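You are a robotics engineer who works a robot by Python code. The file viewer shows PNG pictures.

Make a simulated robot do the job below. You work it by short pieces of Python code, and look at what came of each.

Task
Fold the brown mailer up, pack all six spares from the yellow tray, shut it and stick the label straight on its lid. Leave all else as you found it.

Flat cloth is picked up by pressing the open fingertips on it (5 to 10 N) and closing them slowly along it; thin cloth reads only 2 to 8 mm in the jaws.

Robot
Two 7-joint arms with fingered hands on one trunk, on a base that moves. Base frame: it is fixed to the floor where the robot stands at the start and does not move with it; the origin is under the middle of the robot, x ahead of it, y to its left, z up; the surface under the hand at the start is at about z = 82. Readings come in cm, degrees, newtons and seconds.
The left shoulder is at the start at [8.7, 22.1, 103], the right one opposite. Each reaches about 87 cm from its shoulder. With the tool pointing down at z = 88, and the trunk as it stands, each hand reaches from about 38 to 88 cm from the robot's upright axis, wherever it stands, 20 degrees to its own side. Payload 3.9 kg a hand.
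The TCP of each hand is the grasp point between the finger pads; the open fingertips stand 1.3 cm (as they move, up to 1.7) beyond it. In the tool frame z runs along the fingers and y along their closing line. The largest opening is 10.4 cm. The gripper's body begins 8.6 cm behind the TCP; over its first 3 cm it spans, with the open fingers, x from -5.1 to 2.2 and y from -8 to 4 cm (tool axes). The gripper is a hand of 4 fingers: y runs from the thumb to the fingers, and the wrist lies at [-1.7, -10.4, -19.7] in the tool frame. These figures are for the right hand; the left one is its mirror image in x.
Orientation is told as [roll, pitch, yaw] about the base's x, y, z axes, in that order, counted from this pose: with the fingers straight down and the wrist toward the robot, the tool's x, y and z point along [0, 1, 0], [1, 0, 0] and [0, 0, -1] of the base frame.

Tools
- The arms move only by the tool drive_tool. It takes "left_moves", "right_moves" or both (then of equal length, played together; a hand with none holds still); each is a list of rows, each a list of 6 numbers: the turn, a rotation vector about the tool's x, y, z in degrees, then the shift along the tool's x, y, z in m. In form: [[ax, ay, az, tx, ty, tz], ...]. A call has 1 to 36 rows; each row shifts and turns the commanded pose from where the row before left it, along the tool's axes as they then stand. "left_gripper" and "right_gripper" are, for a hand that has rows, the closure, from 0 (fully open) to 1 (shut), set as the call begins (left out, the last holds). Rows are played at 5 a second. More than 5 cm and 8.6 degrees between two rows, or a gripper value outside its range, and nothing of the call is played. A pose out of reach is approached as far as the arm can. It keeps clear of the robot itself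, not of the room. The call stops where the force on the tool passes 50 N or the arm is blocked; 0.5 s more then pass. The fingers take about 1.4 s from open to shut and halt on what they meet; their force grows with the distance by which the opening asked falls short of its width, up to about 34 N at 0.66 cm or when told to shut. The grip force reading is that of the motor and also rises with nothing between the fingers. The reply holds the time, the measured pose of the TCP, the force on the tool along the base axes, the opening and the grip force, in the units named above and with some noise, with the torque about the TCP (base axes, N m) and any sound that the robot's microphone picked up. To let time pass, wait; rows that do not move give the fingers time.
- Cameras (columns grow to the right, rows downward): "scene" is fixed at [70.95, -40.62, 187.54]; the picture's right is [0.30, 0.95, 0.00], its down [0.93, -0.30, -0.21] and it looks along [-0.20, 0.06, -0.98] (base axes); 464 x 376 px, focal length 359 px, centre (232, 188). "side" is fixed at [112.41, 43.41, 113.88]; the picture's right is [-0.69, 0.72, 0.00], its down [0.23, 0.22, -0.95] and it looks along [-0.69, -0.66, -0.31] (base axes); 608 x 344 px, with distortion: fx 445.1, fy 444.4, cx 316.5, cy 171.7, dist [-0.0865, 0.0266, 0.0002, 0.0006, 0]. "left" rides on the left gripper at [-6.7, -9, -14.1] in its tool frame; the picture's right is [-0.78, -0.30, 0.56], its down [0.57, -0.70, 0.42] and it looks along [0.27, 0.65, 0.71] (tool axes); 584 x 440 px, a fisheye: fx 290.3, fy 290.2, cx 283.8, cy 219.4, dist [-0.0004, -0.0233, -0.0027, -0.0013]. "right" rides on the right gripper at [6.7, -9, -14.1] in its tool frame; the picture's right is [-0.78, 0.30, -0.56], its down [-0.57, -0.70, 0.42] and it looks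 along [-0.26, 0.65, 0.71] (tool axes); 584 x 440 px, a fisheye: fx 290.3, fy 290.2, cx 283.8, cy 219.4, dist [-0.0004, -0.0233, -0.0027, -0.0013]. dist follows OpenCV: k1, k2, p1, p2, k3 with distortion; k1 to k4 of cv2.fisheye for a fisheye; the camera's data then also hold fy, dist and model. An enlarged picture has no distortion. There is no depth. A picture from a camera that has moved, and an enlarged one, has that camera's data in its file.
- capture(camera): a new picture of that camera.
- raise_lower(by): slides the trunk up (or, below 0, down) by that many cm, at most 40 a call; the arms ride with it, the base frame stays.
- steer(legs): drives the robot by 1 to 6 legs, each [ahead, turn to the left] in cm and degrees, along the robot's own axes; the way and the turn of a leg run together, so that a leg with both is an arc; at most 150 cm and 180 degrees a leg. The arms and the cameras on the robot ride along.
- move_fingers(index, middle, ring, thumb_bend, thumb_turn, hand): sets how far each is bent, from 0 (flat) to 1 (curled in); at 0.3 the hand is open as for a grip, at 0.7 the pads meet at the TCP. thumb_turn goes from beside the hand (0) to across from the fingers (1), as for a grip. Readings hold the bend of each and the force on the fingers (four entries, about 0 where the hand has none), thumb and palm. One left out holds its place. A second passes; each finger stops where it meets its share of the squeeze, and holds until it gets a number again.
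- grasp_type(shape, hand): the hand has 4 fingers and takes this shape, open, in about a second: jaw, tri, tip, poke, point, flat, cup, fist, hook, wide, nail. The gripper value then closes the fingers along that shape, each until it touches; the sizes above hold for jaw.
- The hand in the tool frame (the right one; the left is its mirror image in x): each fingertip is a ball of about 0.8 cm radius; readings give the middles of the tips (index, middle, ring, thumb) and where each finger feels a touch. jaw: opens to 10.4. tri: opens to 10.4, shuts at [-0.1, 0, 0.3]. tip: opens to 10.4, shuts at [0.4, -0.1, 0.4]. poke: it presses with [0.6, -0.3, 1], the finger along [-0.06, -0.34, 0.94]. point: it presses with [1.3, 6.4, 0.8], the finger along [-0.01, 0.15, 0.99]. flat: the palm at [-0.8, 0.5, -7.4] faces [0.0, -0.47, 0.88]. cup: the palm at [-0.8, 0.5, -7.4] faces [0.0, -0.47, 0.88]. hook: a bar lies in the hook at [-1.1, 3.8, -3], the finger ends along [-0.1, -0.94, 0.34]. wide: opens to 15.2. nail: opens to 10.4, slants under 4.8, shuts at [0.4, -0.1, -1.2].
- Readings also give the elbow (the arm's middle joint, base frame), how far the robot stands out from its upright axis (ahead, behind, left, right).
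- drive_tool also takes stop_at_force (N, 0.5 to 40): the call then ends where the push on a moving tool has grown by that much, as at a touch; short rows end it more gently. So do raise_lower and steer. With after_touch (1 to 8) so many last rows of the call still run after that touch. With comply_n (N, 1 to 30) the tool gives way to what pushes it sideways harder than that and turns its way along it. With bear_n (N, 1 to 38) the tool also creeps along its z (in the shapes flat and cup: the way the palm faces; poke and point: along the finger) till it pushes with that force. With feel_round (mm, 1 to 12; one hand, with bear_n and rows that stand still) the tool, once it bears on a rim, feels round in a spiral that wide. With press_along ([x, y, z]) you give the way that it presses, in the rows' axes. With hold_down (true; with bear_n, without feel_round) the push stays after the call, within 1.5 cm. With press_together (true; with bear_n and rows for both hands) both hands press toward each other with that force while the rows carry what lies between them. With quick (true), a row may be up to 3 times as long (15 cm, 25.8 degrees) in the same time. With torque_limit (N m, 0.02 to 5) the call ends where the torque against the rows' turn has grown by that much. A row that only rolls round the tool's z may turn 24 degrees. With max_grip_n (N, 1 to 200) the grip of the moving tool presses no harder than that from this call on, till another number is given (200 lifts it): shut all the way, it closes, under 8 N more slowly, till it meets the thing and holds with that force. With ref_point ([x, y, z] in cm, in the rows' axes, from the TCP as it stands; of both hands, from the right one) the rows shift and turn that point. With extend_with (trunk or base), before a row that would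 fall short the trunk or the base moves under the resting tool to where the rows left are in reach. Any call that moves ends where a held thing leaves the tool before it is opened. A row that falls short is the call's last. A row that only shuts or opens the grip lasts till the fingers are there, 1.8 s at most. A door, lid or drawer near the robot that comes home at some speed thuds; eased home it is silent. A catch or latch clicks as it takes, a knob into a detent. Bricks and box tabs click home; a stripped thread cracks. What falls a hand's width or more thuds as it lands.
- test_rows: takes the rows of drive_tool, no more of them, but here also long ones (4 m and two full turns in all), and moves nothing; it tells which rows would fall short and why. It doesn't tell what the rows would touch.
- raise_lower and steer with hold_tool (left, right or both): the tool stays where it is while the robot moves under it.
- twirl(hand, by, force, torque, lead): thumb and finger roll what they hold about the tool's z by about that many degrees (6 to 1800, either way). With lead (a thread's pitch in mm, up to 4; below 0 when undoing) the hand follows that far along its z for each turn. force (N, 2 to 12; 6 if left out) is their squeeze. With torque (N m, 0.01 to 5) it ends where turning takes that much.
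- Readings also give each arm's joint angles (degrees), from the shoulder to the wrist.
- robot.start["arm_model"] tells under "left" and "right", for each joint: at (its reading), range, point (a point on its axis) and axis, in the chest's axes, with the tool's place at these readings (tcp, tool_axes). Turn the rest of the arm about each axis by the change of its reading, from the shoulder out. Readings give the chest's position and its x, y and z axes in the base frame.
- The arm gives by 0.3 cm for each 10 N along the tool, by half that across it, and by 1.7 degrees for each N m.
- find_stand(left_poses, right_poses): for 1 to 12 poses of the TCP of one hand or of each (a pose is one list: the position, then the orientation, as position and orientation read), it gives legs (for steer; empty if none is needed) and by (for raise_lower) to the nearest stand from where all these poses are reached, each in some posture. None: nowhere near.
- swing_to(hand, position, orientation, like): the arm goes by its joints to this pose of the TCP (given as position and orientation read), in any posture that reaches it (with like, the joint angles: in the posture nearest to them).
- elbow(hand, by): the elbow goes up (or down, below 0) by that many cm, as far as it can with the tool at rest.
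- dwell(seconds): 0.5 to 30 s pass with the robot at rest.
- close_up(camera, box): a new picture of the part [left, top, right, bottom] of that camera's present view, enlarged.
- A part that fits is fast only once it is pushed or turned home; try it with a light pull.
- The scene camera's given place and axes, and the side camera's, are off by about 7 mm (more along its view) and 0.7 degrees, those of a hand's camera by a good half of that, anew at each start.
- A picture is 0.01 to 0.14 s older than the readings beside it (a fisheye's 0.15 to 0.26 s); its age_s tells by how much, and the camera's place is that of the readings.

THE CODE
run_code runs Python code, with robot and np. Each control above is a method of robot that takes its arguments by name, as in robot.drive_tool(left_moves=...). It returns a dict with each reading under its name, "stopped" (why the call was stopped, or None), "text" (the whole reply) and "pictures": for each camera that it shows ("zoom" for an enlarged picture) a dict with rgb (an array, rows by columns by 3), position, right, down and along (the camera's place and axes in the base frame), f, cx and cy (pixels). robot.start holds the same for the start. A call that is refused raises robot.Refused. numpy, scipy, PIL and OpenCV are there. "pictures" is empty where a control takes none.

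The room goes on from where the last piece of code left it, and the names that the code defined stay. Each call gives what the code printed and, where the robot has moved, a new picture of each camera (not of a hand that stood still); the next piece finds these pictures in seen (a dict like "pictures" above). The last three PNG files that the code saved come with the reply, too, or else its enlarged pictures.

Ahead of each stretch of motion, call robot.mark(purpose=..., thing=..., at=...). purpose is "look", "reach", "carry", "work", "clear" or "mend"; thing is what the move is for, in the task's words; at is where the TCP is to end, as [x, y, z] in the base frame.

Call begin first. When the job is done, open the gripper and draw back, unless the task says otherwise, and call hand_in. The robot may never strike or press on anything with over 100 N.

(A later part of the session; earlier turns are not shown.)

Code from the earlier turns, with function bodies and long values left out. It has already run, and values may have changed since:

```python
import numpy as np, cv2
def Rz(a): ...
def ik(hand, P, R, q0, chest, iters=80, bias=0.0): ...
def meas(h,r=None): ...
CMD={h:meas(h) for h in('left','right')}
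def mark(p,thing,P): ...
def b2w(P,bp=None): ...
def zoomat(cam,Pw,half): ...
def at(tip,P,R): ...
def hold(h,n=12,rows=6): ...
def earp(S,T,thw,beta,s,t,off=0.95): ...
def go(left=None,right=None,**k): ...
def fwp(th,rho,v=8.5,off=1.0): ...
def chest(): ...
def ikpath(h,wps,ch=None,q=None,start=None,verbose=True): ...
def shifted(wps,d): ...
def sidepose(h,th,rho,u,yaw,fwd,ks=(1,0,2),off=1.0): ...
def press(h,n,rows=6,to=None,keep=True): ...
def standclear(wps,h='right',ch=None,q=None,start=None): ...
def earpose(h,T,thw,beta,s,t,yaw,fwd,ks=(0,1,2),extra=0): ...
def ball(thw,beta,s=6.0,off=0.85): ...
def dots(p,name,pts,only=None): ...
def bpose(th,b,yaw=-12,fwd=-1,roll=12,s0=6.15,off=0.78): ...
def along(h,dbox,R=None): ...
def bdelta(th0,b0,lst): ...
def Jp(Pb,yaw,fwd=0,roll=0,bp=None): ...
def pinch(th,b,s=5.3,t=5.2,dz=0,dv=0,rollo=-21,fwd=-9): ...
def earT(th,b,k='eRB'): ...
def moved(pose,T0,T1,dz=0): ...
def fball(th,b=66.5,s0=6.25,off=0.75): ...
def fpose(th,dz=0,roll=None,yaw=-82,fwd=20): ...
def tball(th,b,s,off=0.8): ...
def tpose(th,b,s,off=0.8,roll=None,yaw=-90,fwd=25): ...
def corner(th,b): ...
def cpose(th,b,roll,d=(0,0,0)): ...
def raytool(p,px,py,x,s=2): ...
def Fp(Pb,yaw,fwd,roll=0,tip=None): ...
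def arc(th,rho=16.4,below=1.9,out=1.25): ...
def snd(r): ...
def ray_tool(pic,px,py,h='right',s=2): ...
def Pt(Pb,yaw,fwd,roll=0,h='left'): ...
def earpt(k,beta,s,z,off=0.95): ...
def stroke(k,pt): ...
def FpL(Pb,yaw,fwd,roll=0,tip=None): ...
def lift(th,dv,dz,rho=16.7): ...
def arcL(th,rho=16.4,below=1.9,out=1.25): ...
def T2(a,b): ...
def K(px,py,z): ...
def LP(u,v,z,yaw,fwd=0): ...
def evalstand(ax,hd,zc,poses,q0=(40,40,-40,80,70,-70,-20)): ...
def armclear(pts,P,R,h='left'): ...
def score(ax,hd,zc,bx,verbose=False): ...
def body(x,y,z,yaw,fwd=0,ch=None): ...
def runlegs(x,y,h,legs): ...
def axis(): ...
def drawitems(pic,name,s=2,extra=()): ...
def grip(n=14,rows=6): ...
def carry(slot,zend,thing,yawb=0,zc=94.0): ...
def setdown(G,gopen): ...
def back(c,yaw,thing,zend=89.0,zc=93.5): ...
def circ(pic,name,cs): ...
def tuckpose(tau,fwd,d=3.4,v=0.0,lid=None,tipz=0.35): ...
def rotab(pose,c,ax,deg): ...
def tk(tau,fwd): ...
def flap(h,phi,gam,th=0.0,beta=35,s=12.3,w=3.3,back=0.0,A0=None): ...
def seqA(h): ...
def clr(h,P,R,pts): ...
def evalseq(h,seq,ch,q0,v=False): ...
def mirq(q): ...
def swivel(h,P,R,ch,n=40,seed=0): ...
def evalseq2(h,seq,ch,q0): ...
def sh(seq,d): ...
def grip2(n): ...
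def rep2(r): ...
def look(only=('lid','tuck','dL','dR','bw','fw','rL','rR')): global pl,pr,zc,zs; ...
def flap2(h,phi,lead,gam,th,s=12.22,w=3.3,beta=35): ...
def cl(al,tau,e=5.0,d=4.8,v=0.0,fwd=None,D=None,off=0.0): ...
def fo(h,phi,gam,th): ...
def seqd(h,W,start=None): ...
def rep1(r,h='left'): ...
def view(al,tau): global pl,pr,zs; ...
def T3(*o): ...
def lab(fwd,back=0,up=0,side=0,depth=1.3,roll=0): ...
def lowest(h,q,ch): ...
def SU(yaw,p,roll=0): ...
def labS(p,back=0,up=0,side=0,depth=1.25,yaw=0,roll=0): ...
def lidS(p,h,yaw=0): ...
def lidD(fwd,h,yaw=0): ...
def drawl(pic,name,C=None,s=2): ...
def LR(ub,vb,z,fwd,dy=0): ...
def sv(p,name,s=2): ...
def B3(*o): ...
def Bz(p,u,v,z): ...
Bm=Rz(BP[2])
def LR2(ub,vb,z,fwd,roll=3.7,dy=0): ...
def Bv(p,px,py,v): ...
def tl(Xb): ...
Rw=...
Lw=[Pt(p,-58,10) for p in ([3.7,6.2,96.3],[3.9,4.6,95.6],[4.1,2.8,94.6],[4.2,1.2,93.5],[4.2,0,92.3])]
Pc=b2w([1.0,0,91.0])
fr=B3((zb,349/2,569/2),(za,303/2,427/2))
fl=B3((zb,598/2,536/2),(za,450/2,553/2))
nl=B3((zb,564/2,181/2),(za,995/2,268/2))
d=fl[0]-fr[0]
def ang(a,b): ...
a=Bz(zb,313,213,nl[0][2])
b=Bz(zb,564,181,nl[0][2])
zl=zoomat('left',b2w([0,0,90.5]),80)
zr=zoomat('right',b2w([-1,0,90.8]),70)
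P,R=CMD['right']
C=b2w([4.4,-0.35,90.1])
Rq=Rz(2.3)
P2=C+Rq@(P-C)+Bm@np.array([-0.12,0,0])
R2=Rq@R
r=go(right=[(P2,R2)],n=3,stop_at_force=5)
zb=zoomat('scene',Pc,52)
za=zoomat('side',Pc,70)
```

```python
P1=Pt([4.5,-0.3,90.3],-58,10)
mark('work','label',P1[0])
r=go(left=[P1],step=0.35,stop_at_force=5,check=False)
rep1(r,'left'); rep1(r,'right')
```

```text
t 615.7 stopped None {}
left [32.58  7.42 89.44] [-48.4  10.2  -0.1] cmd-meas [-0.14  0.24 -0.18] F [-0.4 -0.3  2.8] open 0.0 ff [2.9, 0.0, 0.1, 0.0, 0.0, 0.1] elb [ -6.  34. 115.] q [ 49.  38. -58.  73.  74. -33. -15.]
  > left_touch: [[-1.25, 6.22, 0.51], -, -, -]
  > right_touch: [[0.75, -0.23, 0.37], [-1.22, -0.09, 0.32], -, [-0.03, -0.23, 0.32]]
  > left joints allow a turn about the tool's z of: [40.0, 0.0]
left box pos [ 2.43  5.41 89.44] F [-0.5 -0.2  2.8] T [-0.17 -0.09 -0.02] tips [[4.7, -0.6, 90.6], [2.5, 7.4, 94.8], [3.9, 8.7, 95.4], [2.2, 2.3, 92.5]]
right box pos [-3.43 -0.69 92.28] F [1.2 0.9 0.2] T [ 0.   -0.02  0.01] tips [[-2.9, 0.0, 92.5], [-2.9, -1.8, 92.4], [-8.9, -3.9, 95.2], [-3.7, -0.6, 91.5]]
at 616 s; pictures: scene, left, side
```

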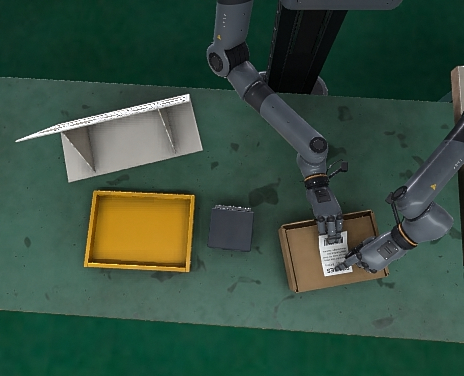

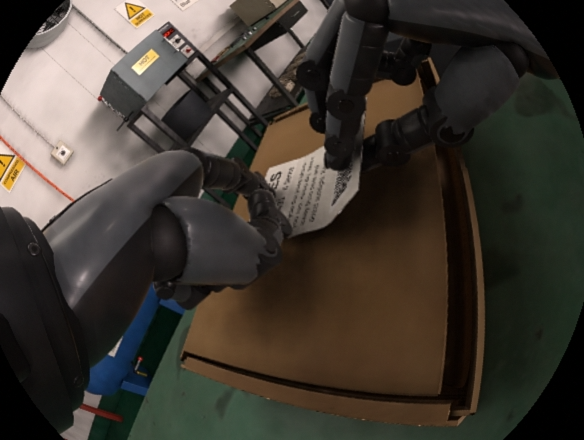

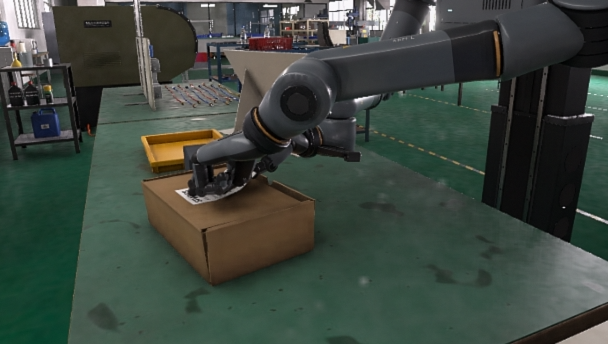

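```python
mark('work','label',CMD['left'][0])
r=hold('left',7,3); rep1(r,'left')
mark('clear','label',meas('right')[0])
r=robot.move_fingers(hand='right',index=0.45,middle=0.45); LAST=r
rep1(r,'right'); rep1(r,'left')
zb=zoomat('scene',Pc,52); za=zoomat('side',Pc,70); zl=zoomat('left',b2w([-1,0,90.5]),90)
sv(zb,'zb.png'); sv(za,'za.png'); sv(zl,'zl.png',1)
```

```text
t 616.5 stopped None {}
left [32.47  7.32 89.33] [-48.4  10.8  -0.2] cmd-meas [0. 0. 0.] F [-1.7  0.5  5.6] open 0.0 ff [5.3, 0.0, 0.0, 0.0, 0.0, 0.1] elb [ -6.  34. 115.] q [ 49.  38. -58.  73.  74. -33. -15.]
  > left_mean force: [-1.27, 1.12, 4.32]
  > left_touch: [[-1.27, 6.3, 0.51], -, -, -]
  > right_mean force: [0.86, -1.14, 0.08]
  > right_touch: [[0.7, -0.11, 0.4], [-1.2, -0.15, 0.27], -, [0.02, -0.17, 0.21]]
  > left joints allow a turn about the tool's z of: [40.0, 0.0]
left box pos [ 2.32  5.33 89.33] F [-1.6  0.8  5.6] T [-0.33 -0.13 -0.02] tips [[4.5, -0.7, 90.5], [2.3, 7.4, 94.7], [3.8, 8.7, 95.2], [2.1, 2.2, 92.4]]
right box pos [-3.44 -0.46 92.44] F [-0.   0.7  0.4] T [-0.02 -0.03  0.01] tips [[-2.1, 0.3, 93.3], [-2.5, -1.7, 93.5], [-8.9, -3.6, 95.4], [-3.8, -0.5, 91.7]]
left box pos [ 2.34  5.4  89.44] F [-1.7 -0.1  7. ] T [-0.41 -0.17 -0.05] tips [[4.5, -0.6, 90.6], [2.3, 7.5, 94.8], [3.8, 8.8, 95.3], [2.1, 2.3, 92.5]]
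at 619 s; pictures: scene, right, left, side, zb.png, za.png, zl.png
```

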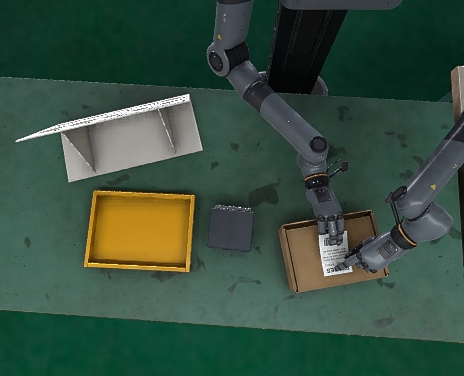

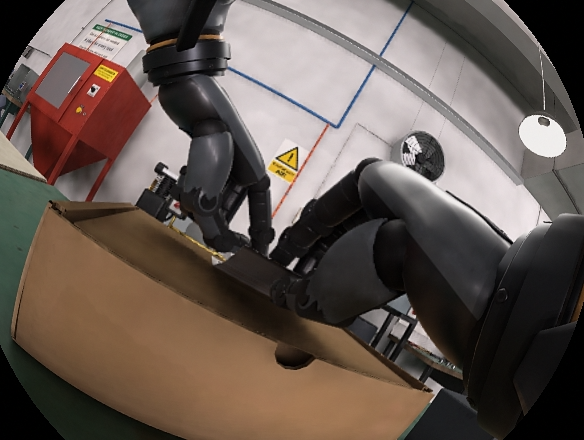

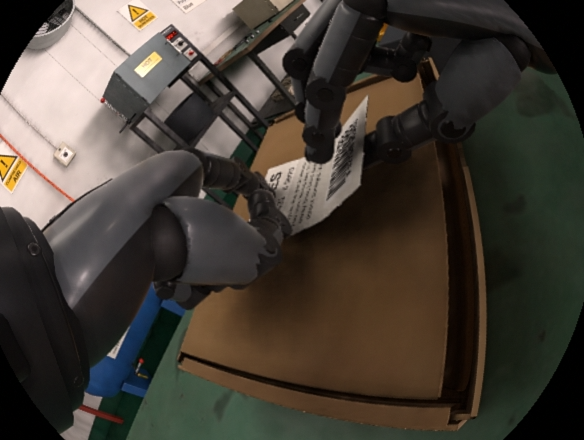

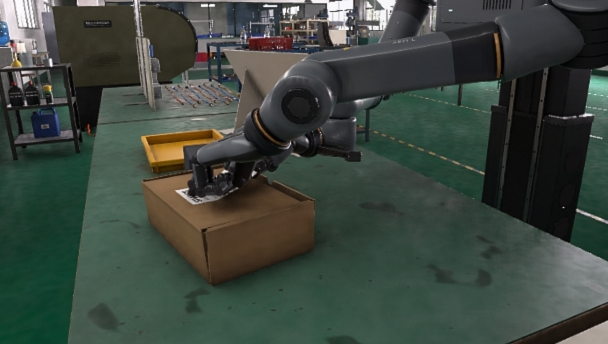

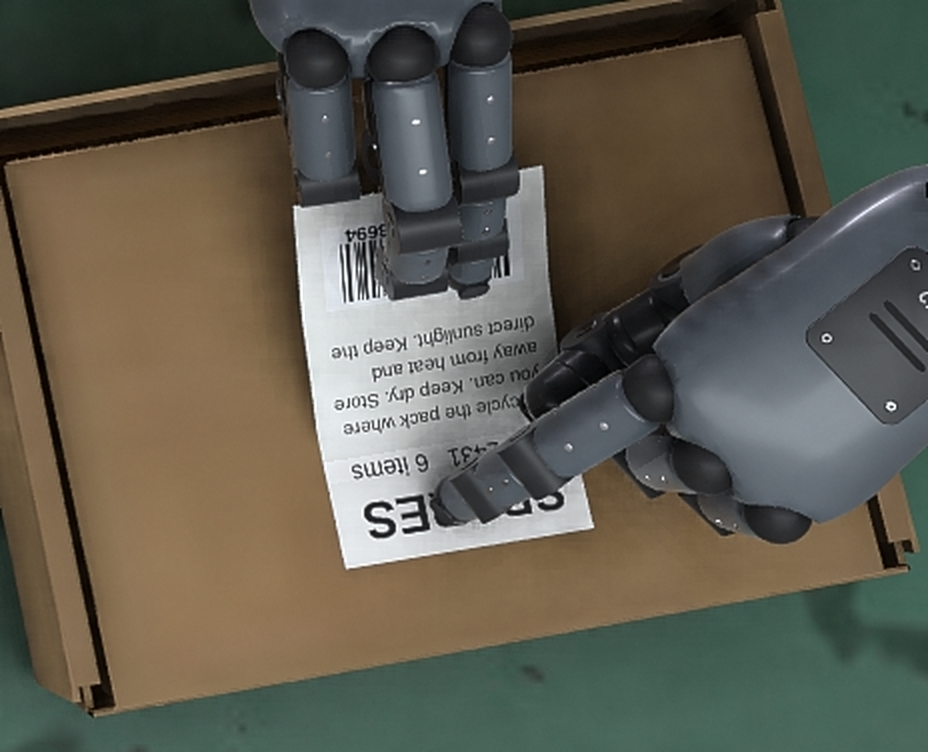

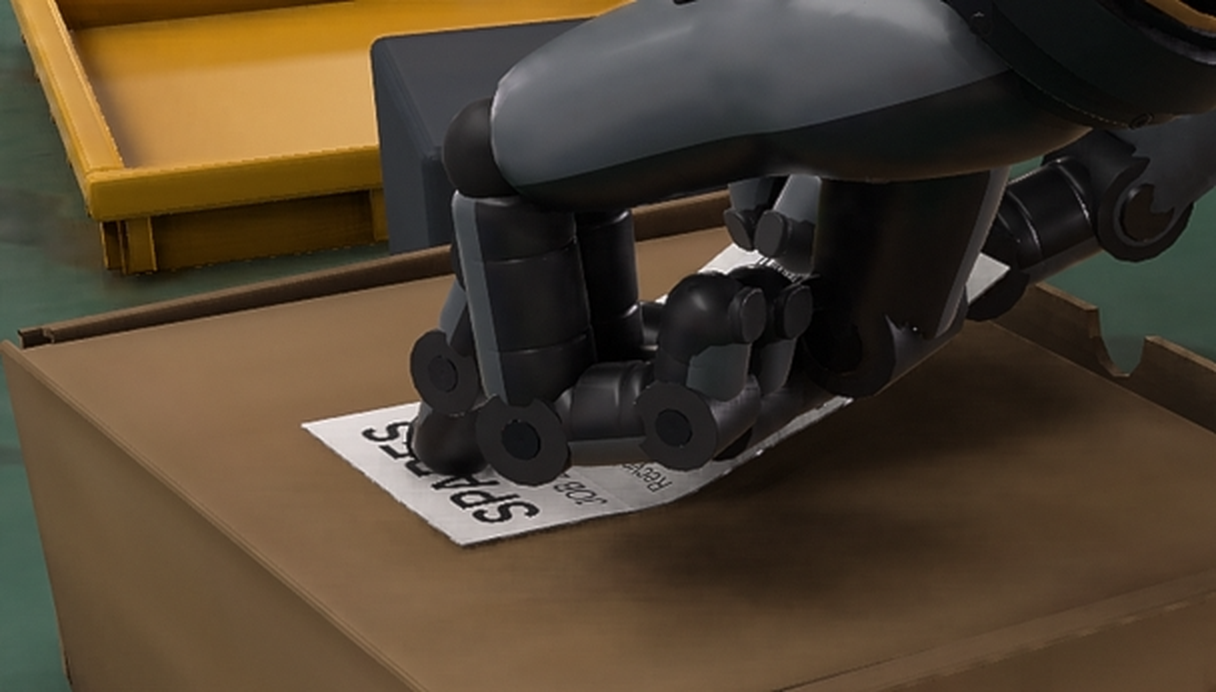

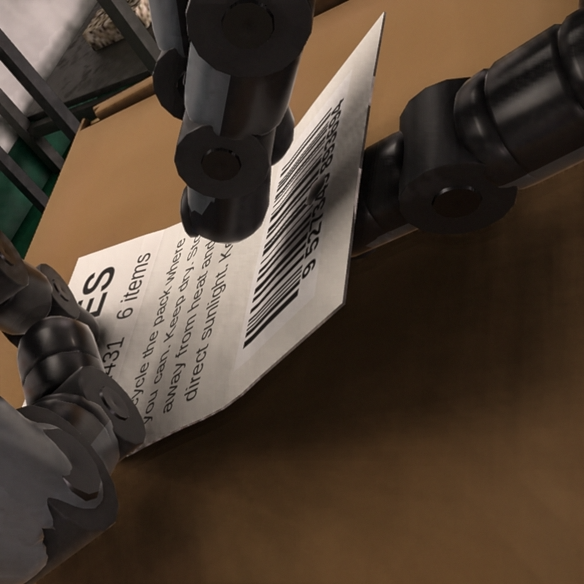

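```python
print(LAST['right_bend'],LAST['right_fingertips'])
CMD['right']=meas('right'); P,R=CMD['right']
W=[(P+Bm@np.array(d),R) for d in ([-1.2,0,0.0],[-3.0,0,0.3],[-6.0,-0.5,1.8],[-9.0,-2,5.5])]
for Pq,Rq_ in W:
    q,e,er,pts=ik('right',Pq,Rq_,np.array(LAST['right_joint angles']),chest(),iters=200); print(q.round(0),round(e,2),pts[3].round(0),lowest('right',q,chest()))
mark('clear','label',W[-1][0])
r=go(right=W,step=1.2,stop_at_force=6)
rep1(r,'right'); rep1(r,'left')
zb=zoomat('scene',Pc,52); za=zoomat('side',Pc,70); zl=zoomat('left',b2w([-1,0,90.5]),90)
sv(zb,'zb.png'); sv(za,'za.png'); sv(zl,'zl.png',1)
```

```text
[0.61, 0.65, 1.0, 0.69, 1.0] [[0.77, 1.48, 0.64], [-1.16, 1.48, 0.18], [-3.0, -0.48, -6.28], [-0.07, -0.8, 0.15]]
[ 14.  14. -40.  93. 110.  34. -89.] 0.0 [-21. -28. 102.] (np.float64(89.8), np.float64(10.4))
[ 11.  16. -41.  97. 111.  35. -90.] 0.0 [-22. -29. 101.] (np.float64(90.1), np.float64(10.8))
[  7.  19. -41. 105. 114.  36. -95.] 0.0 [-24. -31. 101.] (np.float64(91.6), np.float64(11.2))
[   3.   25.  -39.  117.  123.   37. -102.] 0.0 [-26. -34. 102.] (np.float64(95.3), np.float64(11.2))
t 619.6 stopped stopped in row 2 (right hand): the force on the tool changed by as much as was asked; the commanded pose now lies on the row's line, as far along as the tool got {}
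right [27.64  0.64 92.28] [ 9.7 55.7  3.5] cmd-meas [0. 0. 0.] F [ 0.1 -0.3 -0.7] open 1.97 ff [0.0, 0.1, 0.1, 0.0, 0.8, 0.0] elb [-20. -28. 102.] q [ 16.  14. -41.  90. 109.  34. -86.]
  > left_touch: [[-1.3, 6.28, 0.5], -, -, -]
  > right_touch: [-, -, -, [-0.09, -0.07, 0.23]]
  > right joints allow a turn about the tool's z of: [50.0, -170.0]
  > stopped in row 2 (right hand): the force on the tool changed by as much as was asked; the commanded pose now lies on the row's line, as far along as the tool got
right box pos [-3.59 -0.43 92.28] F [ 0.  -0.3 -0.7] T [ 0.   -0.01  0.  ] tips [[-1.7, 0.4, 93.9], [-2.0, -1.7, 93.8], [-9.0, -3.6, 95.2], [-3.9, -0.5, 91.5]]
left box pos [ 2.32  5.39 89.46] F [-1.4  0.4  6.6] T [-0.42 -0.12 -0.05] tips [[4.5, -0.6, 90.7], [2.3, 7.5, 94.8], [3.8, 8.8, 95.3], [2.0, 2.3, 92.6]]
at 620 s; pictures: scene, right, left, side, zb.png, za.png, zl.png
```

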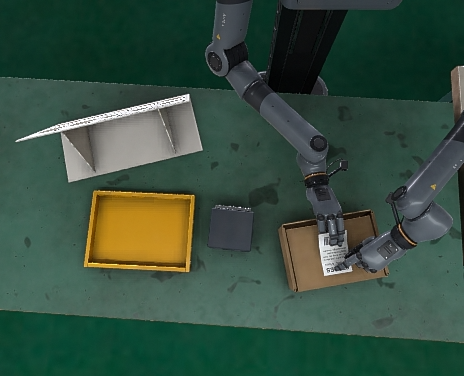

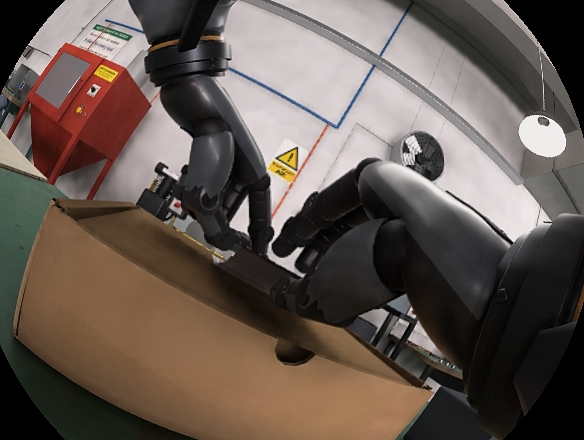

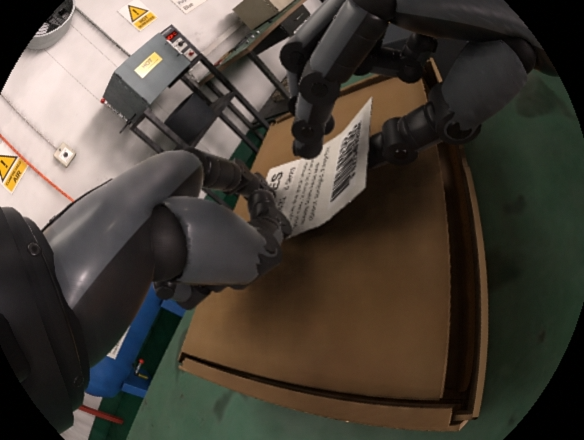

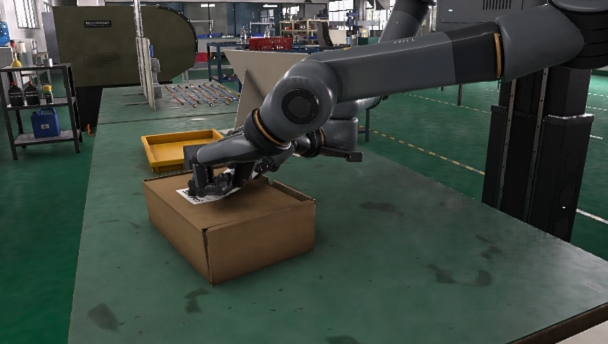

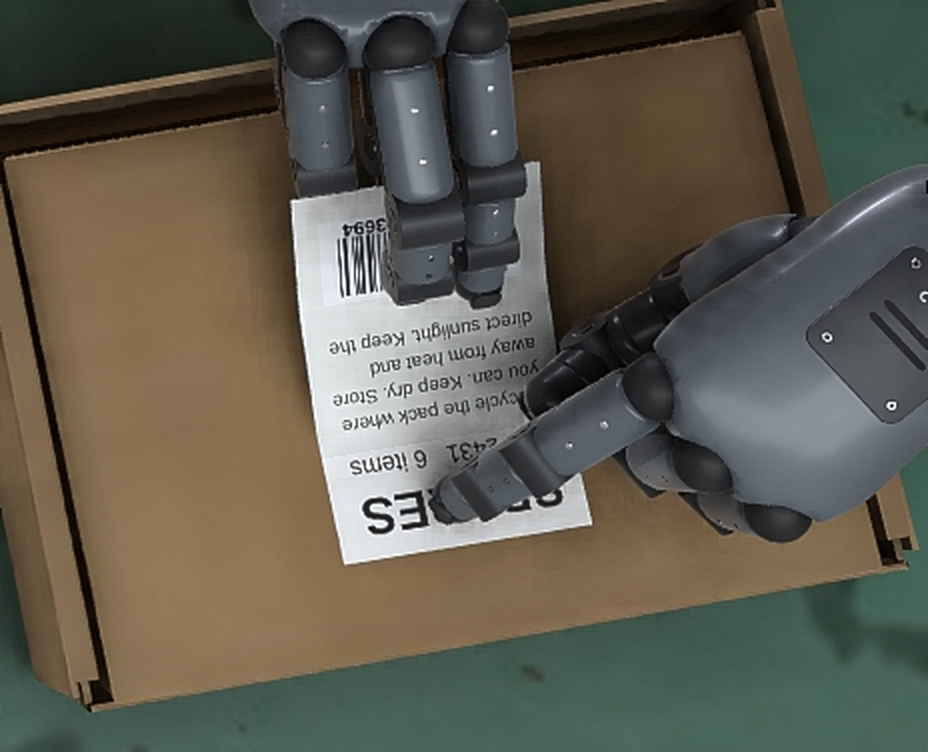

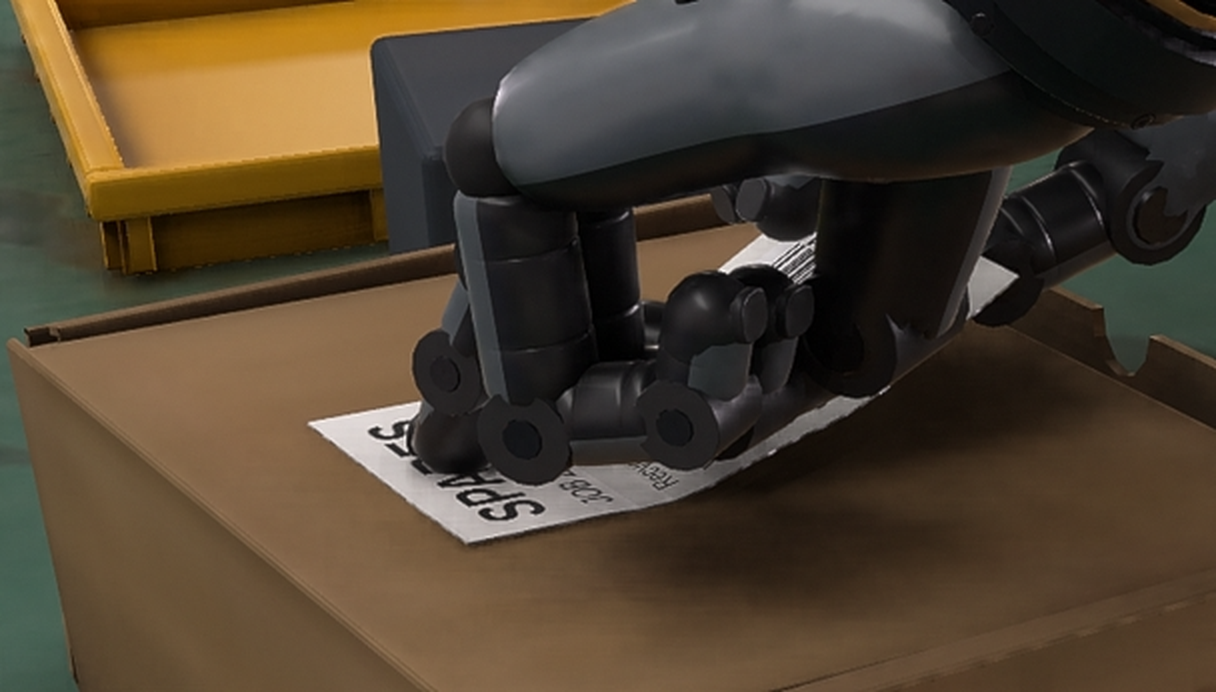

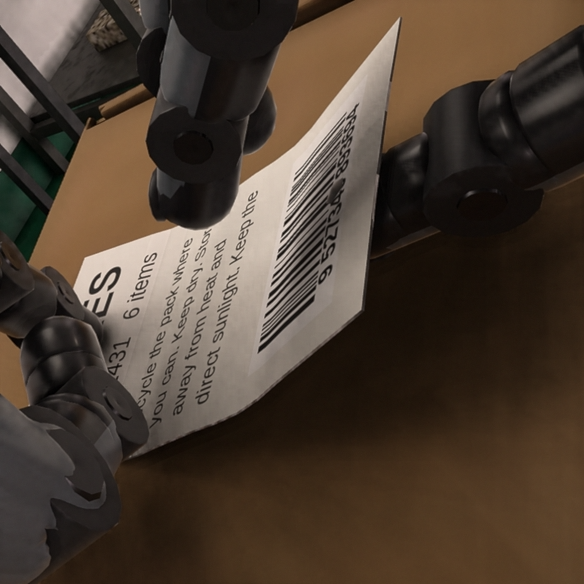

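```python
print(r['text'])
Pth=b2w([-3.7,-0.5,92.1])
zl=zoomat('left',Pth,35); zr=zoomat('right',Pth,55)
sv(zl,'zl.png'); sv(zr,'zr.png')
```

```text
t: 619.6
left_position: [79.03, -7.8, 89.46]
left_orientation: [-0.3, -11.2, -66.7]
left_ft_force: [-1.3, 0.6, 6.6]
left_still pressing with: 7
left_torque: [-0.43, -0.06, -0.05]
left_opening: 0.0
left_gripper_force: 0.0
left_shape: point
left_bend: [0.29, 1.0, 1.0, 1.0, 0.87]
left_finger forces: [6.9, 0.0, 0.0, 0.0, 0.0, 0.0]
left_fingertips: [[-1.31, 6.36, 0.02], [1.08, -0.69, -5.59], [2.99, -0.97, -6.19], [-1.86, 3.02, -2.57]]
left_touch: [[-1.3, 6.28, 0.5], -, -, -]
left_joint angles: [48.7, 37.5, -57.9, 72.8, 74.4, -32.3, -15.5]
left_elbow: [50.52, 29.37, 115.6]
right_position: [72.33, -12.68, 92.28]
right_orientation: [6.1, -55.5, -13.6]
right_ft_force: [0.0, -0.3, -0.7]
right_torque: [0.0, -0.01, 0.0]
right_opening: 1.97
right_gripper_force: 0.5
right_shape: fingers
right_bend: [0.54, 0.59, 1.0, 0.69, 1.0]
right_finger forces: [0.0, 0.1, 0.1, 0.0, 0.8, 0.0]
right_fingertips: [[0.9, 2.36, 0.72], [-1.16, 2.21, 0.39], [-3.0, -0.48, -6.28], [-0.07, -0.8, 0.15]]
right_touch: [-, -, -, [-0.09, -0.07, 0.23]]
right_joint angles: [15.5, 14.3, -40.8, 90.5, 109.3, 34.3, -86.5]
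right_elbow: [18.42, -25.21, 102.12]
right joints allow a turn about the tool's z of: [50.0, -170.0]
trunk travel left (down, up): [-74.3, 19.7]
robot x, y, heading: [10.78, 6.13, -18.7]
stands out: [74.2, 24.0, 42.2, 34.5]
chest position: [10.37, 6.24, 128.87]
chest axes: [[0.9485, -0.3168, 0.0009], [0.3168, 0.9485, -0.0002], [-0.0008, 0.0004, 1.0]]
stopped in row 2 (right hand): the force on the tool changed by as much as was asked; the commanded pose now lies on the row's line, as far along as the tool got
at 620 s; pictures: zl.png, zr.png
```

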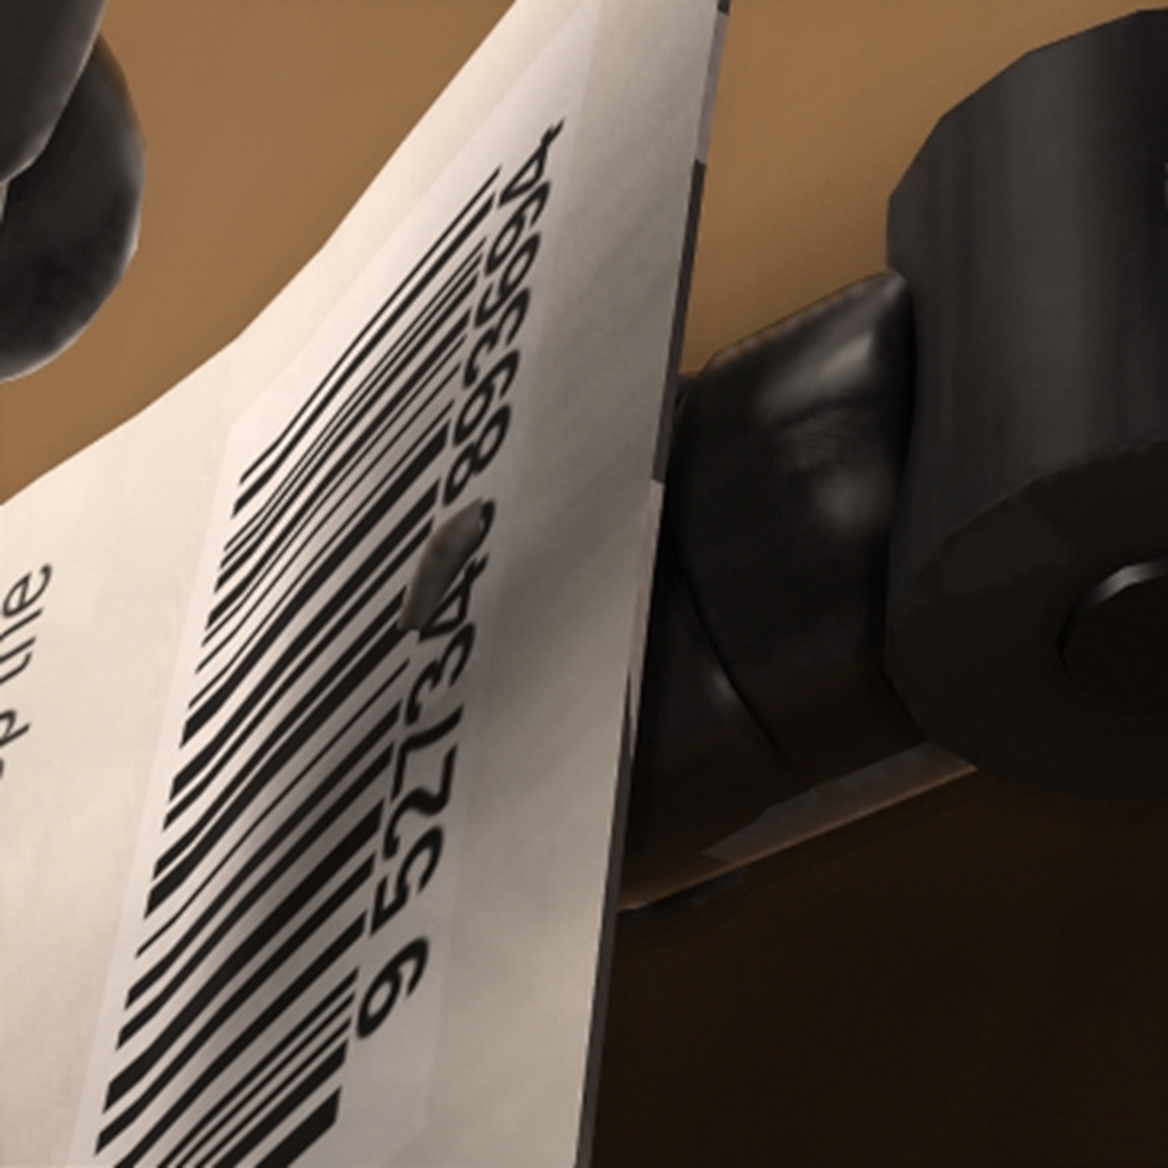

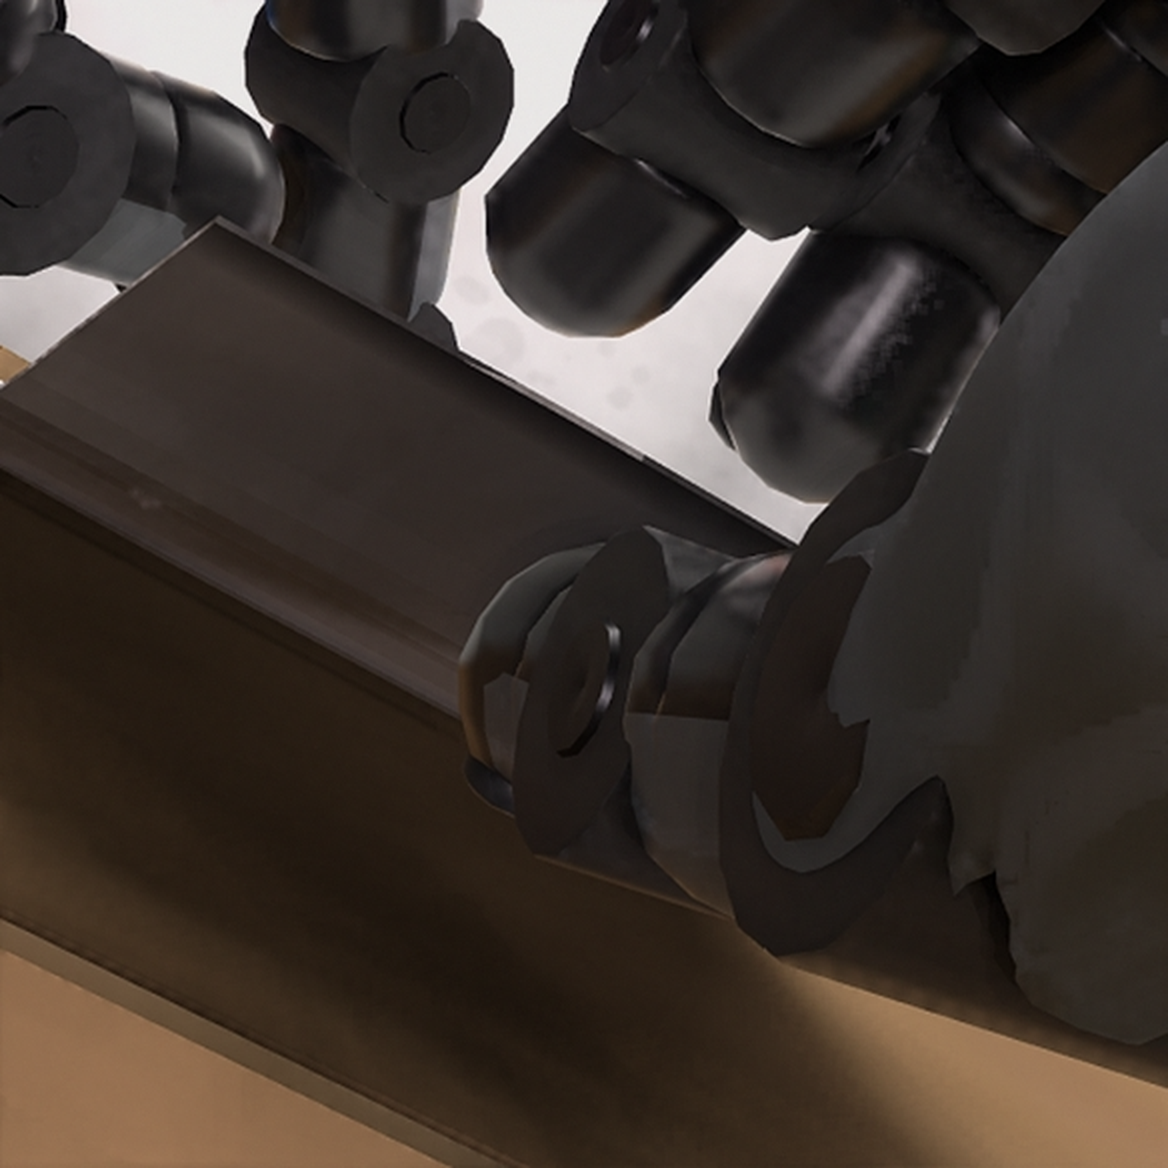

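```python
mark('work','label',meas('left')[0])
CMD['left']=meas('left')
r=hold('left',12,4); rep1(r,'left')
CMD['right']=meas('right'); P,R=CMD['right']
W=[(P+Bm@np.array([-3.0,0,0.1]),R)]
mark('clear','label',W[-1][0])
r=go(right=W,step=0.25,stop_at_force=12,check=False)
rep1(r,'right'); rep1(r,'left')
zb=zoomat('scene',Pc,52); za=zoomat('side',Pc,70); zl=zoomat('left',b2w([-1,0,90.5]),90)
sv(zb,'zb.png'); sv(za,'za.png'); sv(zl,'zl.png',1)
```

```text
t 621.0 stopped None {}
left [32.53  7.34 89.16] [-48.5  11.7  -0.4] cmd-meas [0. 0. 0.] F [ 0.3 -0.4 10.8] open 0.0 ff [10.8, 0.0, 0.1, 0.1, 0.0, 0.0] elb [ -6.  33. 115.] q [ 48.  37. -58.  72.  75. -32. -16.]
  > left_mean force: [-0.7, 0.62, 9.62]
  > left_touch: [[-1.35, 6.25, 0.43], -, -, -]
  > right_mean force: [0.0, -0.49, 0.03]
  > right_touch: [-, -, -, [-0.08, -0.1, 0.05]]
  > left joints allow a turn about the tool's z of: [40.0, 0.0]
left box pos [ 2.38  5.33 89.16] F [ 0.2 -0.5 10.8] T [-0.67 -0.22 -0.01] tips [[4.5, -0.7, 90.4], [2.4, 7.5, 94.5], [3.8, 8.8, 95.0], [2.1, 2.3, 92.3]]
t 623.2 stopped stopped in row 8 (right hand): the force on the tool changed by as much as was asked; the commanded pose now lies on the row's line, as far along as the tool got {}
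right [26.42  0.45 92.39] [ 9.8 55.9  3.5] cmd-meas [0. 0. 0.] F [ 1.1 -0.3  0.2] open 3.16 ff [0.0, 0.0, 0.0, 0.1, 0.3, 0.0] elb [-21. -28. 102.] q [ 14.  15. -41.  93. 109.  35. -87.]
  > left_touch: [[-1.25, 6.08, 0.5], -, -, -]
  > right_touch: [-, -, -, [0.0, -0.12, 0.12]]
  > right joints allow a turn about the tool's z of: [50.0, -160.0]
  > stopped in row 8 (right hand): the force on the tool changed by as much as was asked; the commanded pose now lies on the row's line, as far along as the tool got
right box pos [-4.82 -0.41 92.39] F [ 1.1 -0.4  0.2] T [ 0.   -0.01 -0.03] tips [[-2.3, 0.4, 95.0], [-2.4, -1.7, 95.3], [-10.3, -3.6, 95.3], [-5.0, -0.5, 91.4]]
left box pos [ 2.35  5.33 89.37] F [-2.3 -0.3 10.6] T [-0.62 -0.25 -0.09] tips [[4.4, -0.5, 90.7], [2.3, 7.5, 94.7], [3.8, 8.8, 95.2], [2.0, 2.3, 92.5]]
at 623 s; pictures: scene, right, left, side, zb.png, za.png, zl.png
```

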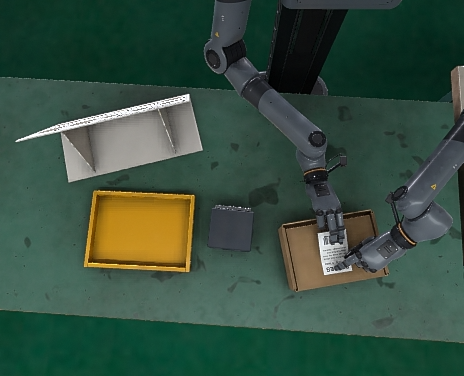

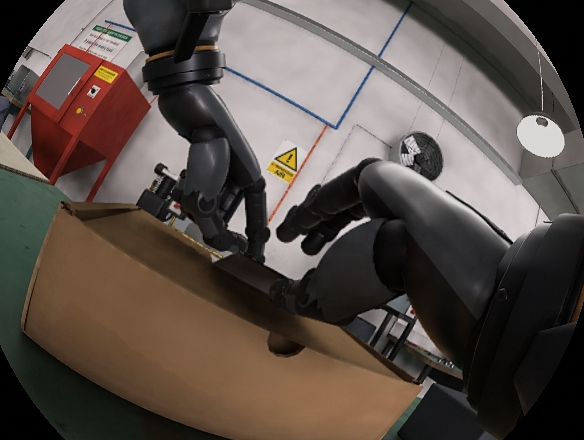

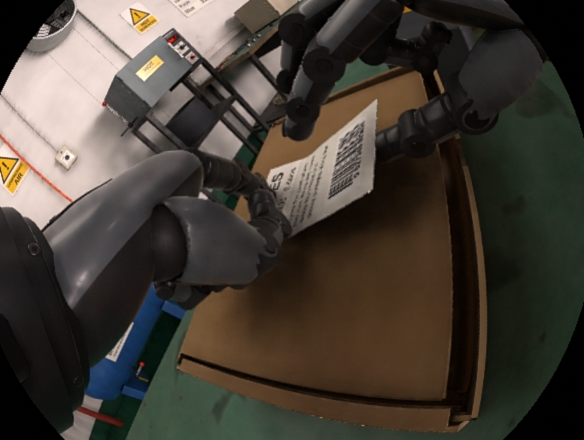

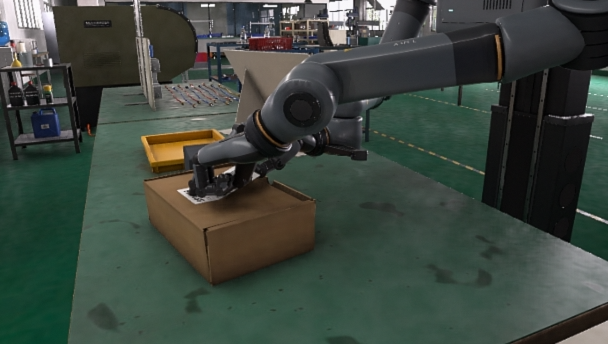

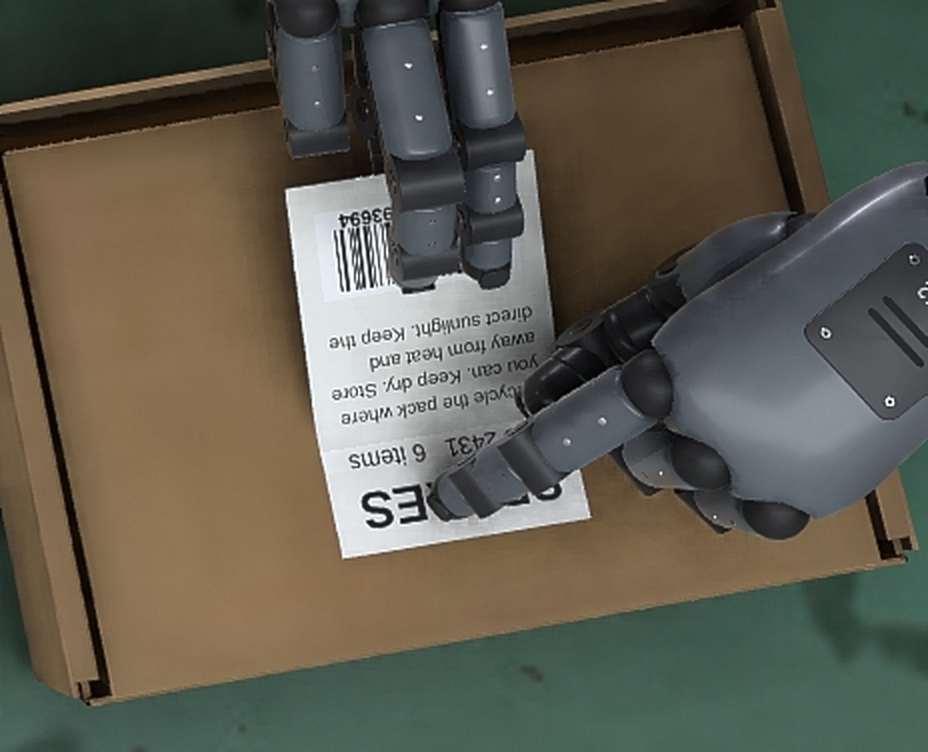

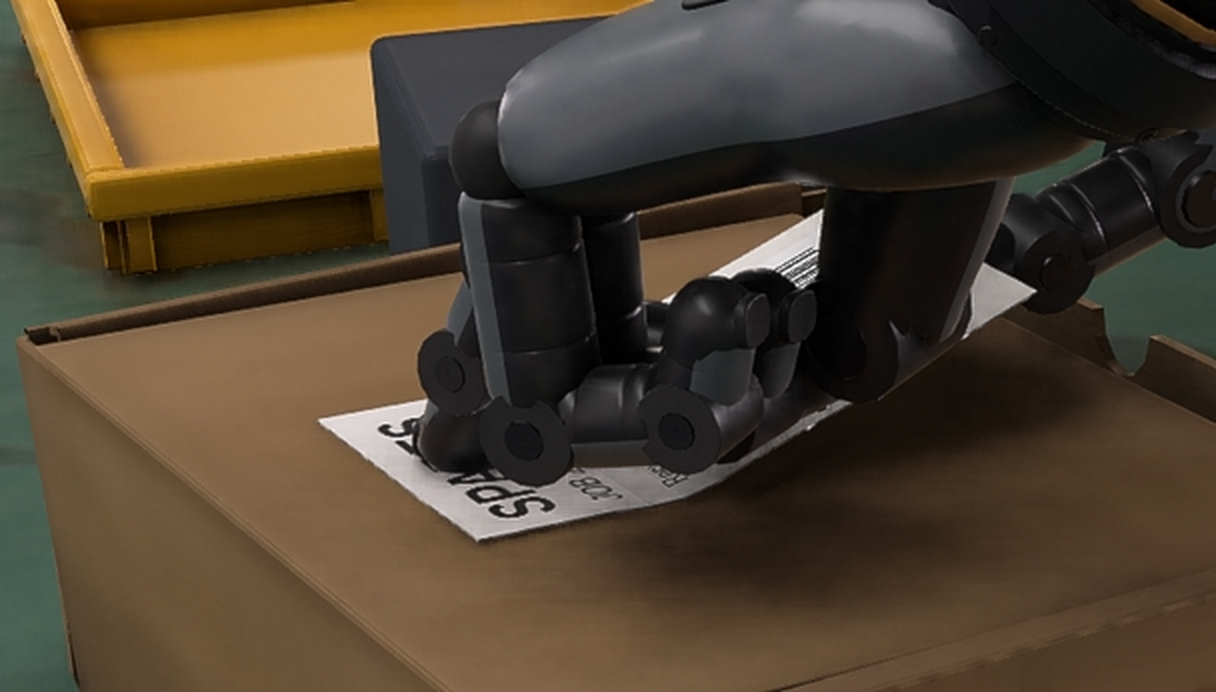

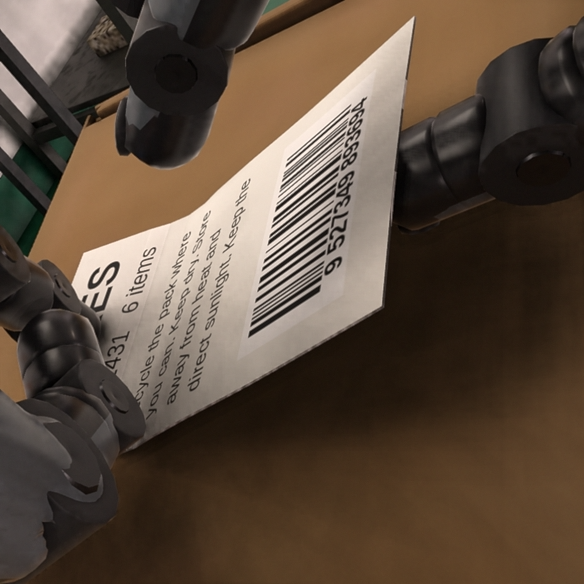

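```python
CMD['right']=meas('right'); P,R=CMD['right']
W=[(P+Bm@np.array([-2.2,0,0.1]),R)]
mark('clear','label',W[-1][0])
r=go(right=W,step=0.25,stop_at_force=14,check=False)
rep1(r,'right'); rep1(r,'left')
zb=zoomat('scene',Pc,52); za=zoomat('side',Pc,70); zl=zoomat('left',b2w([-1,0,90.5]),90)
sv(zb,'zb.png'); sv(za,'za.png'); sv(zl,'zl.png',1)
```

```text
t 626.0 stopped None {}
right [24.22 -0.01 92.4 ] [ 9.6 55.9  3.4] cmd-meas [0.04 0.08 0.09] F [0.2 0.5 0.3] open 3.96 ff [0.1, 0.0, 0.1, 0.0, 0.0, 0.0] elb [-22. -29. 102.] q [ 10.  17. -42.  97. 109.  36. -88.]
  > left_touch: [[-1.33, 6.21, 0.5], -, -, -]
  > right joints allow a turn about the tool's z of: [50.0, -160.0]
right box pos [-7.07 -0.48 92.4 ] F [0.2 0.4 0.3] T [ 0.03 -0.01 -0.02] tips [[-4.0, 0.4, 95.8], [-4.5, -1.8, 95.4], [-12.5, -3.6, 95.3], [-7.4, -0.5, 91.6]]
left box pos [ 2.37  5.35 89.32] F [-3.4  0.1 12.2] T [-0.75 -0.3  -0.19] tips [[4.5, -0.6, 90.6], [2.4, 7.5, 94.6], [3.8, 8.8, 95.2], [2.1, 2.3, 92.5]]
at 626 s; pictures: scene, right, side, zb.png, za.png, zl.png
```

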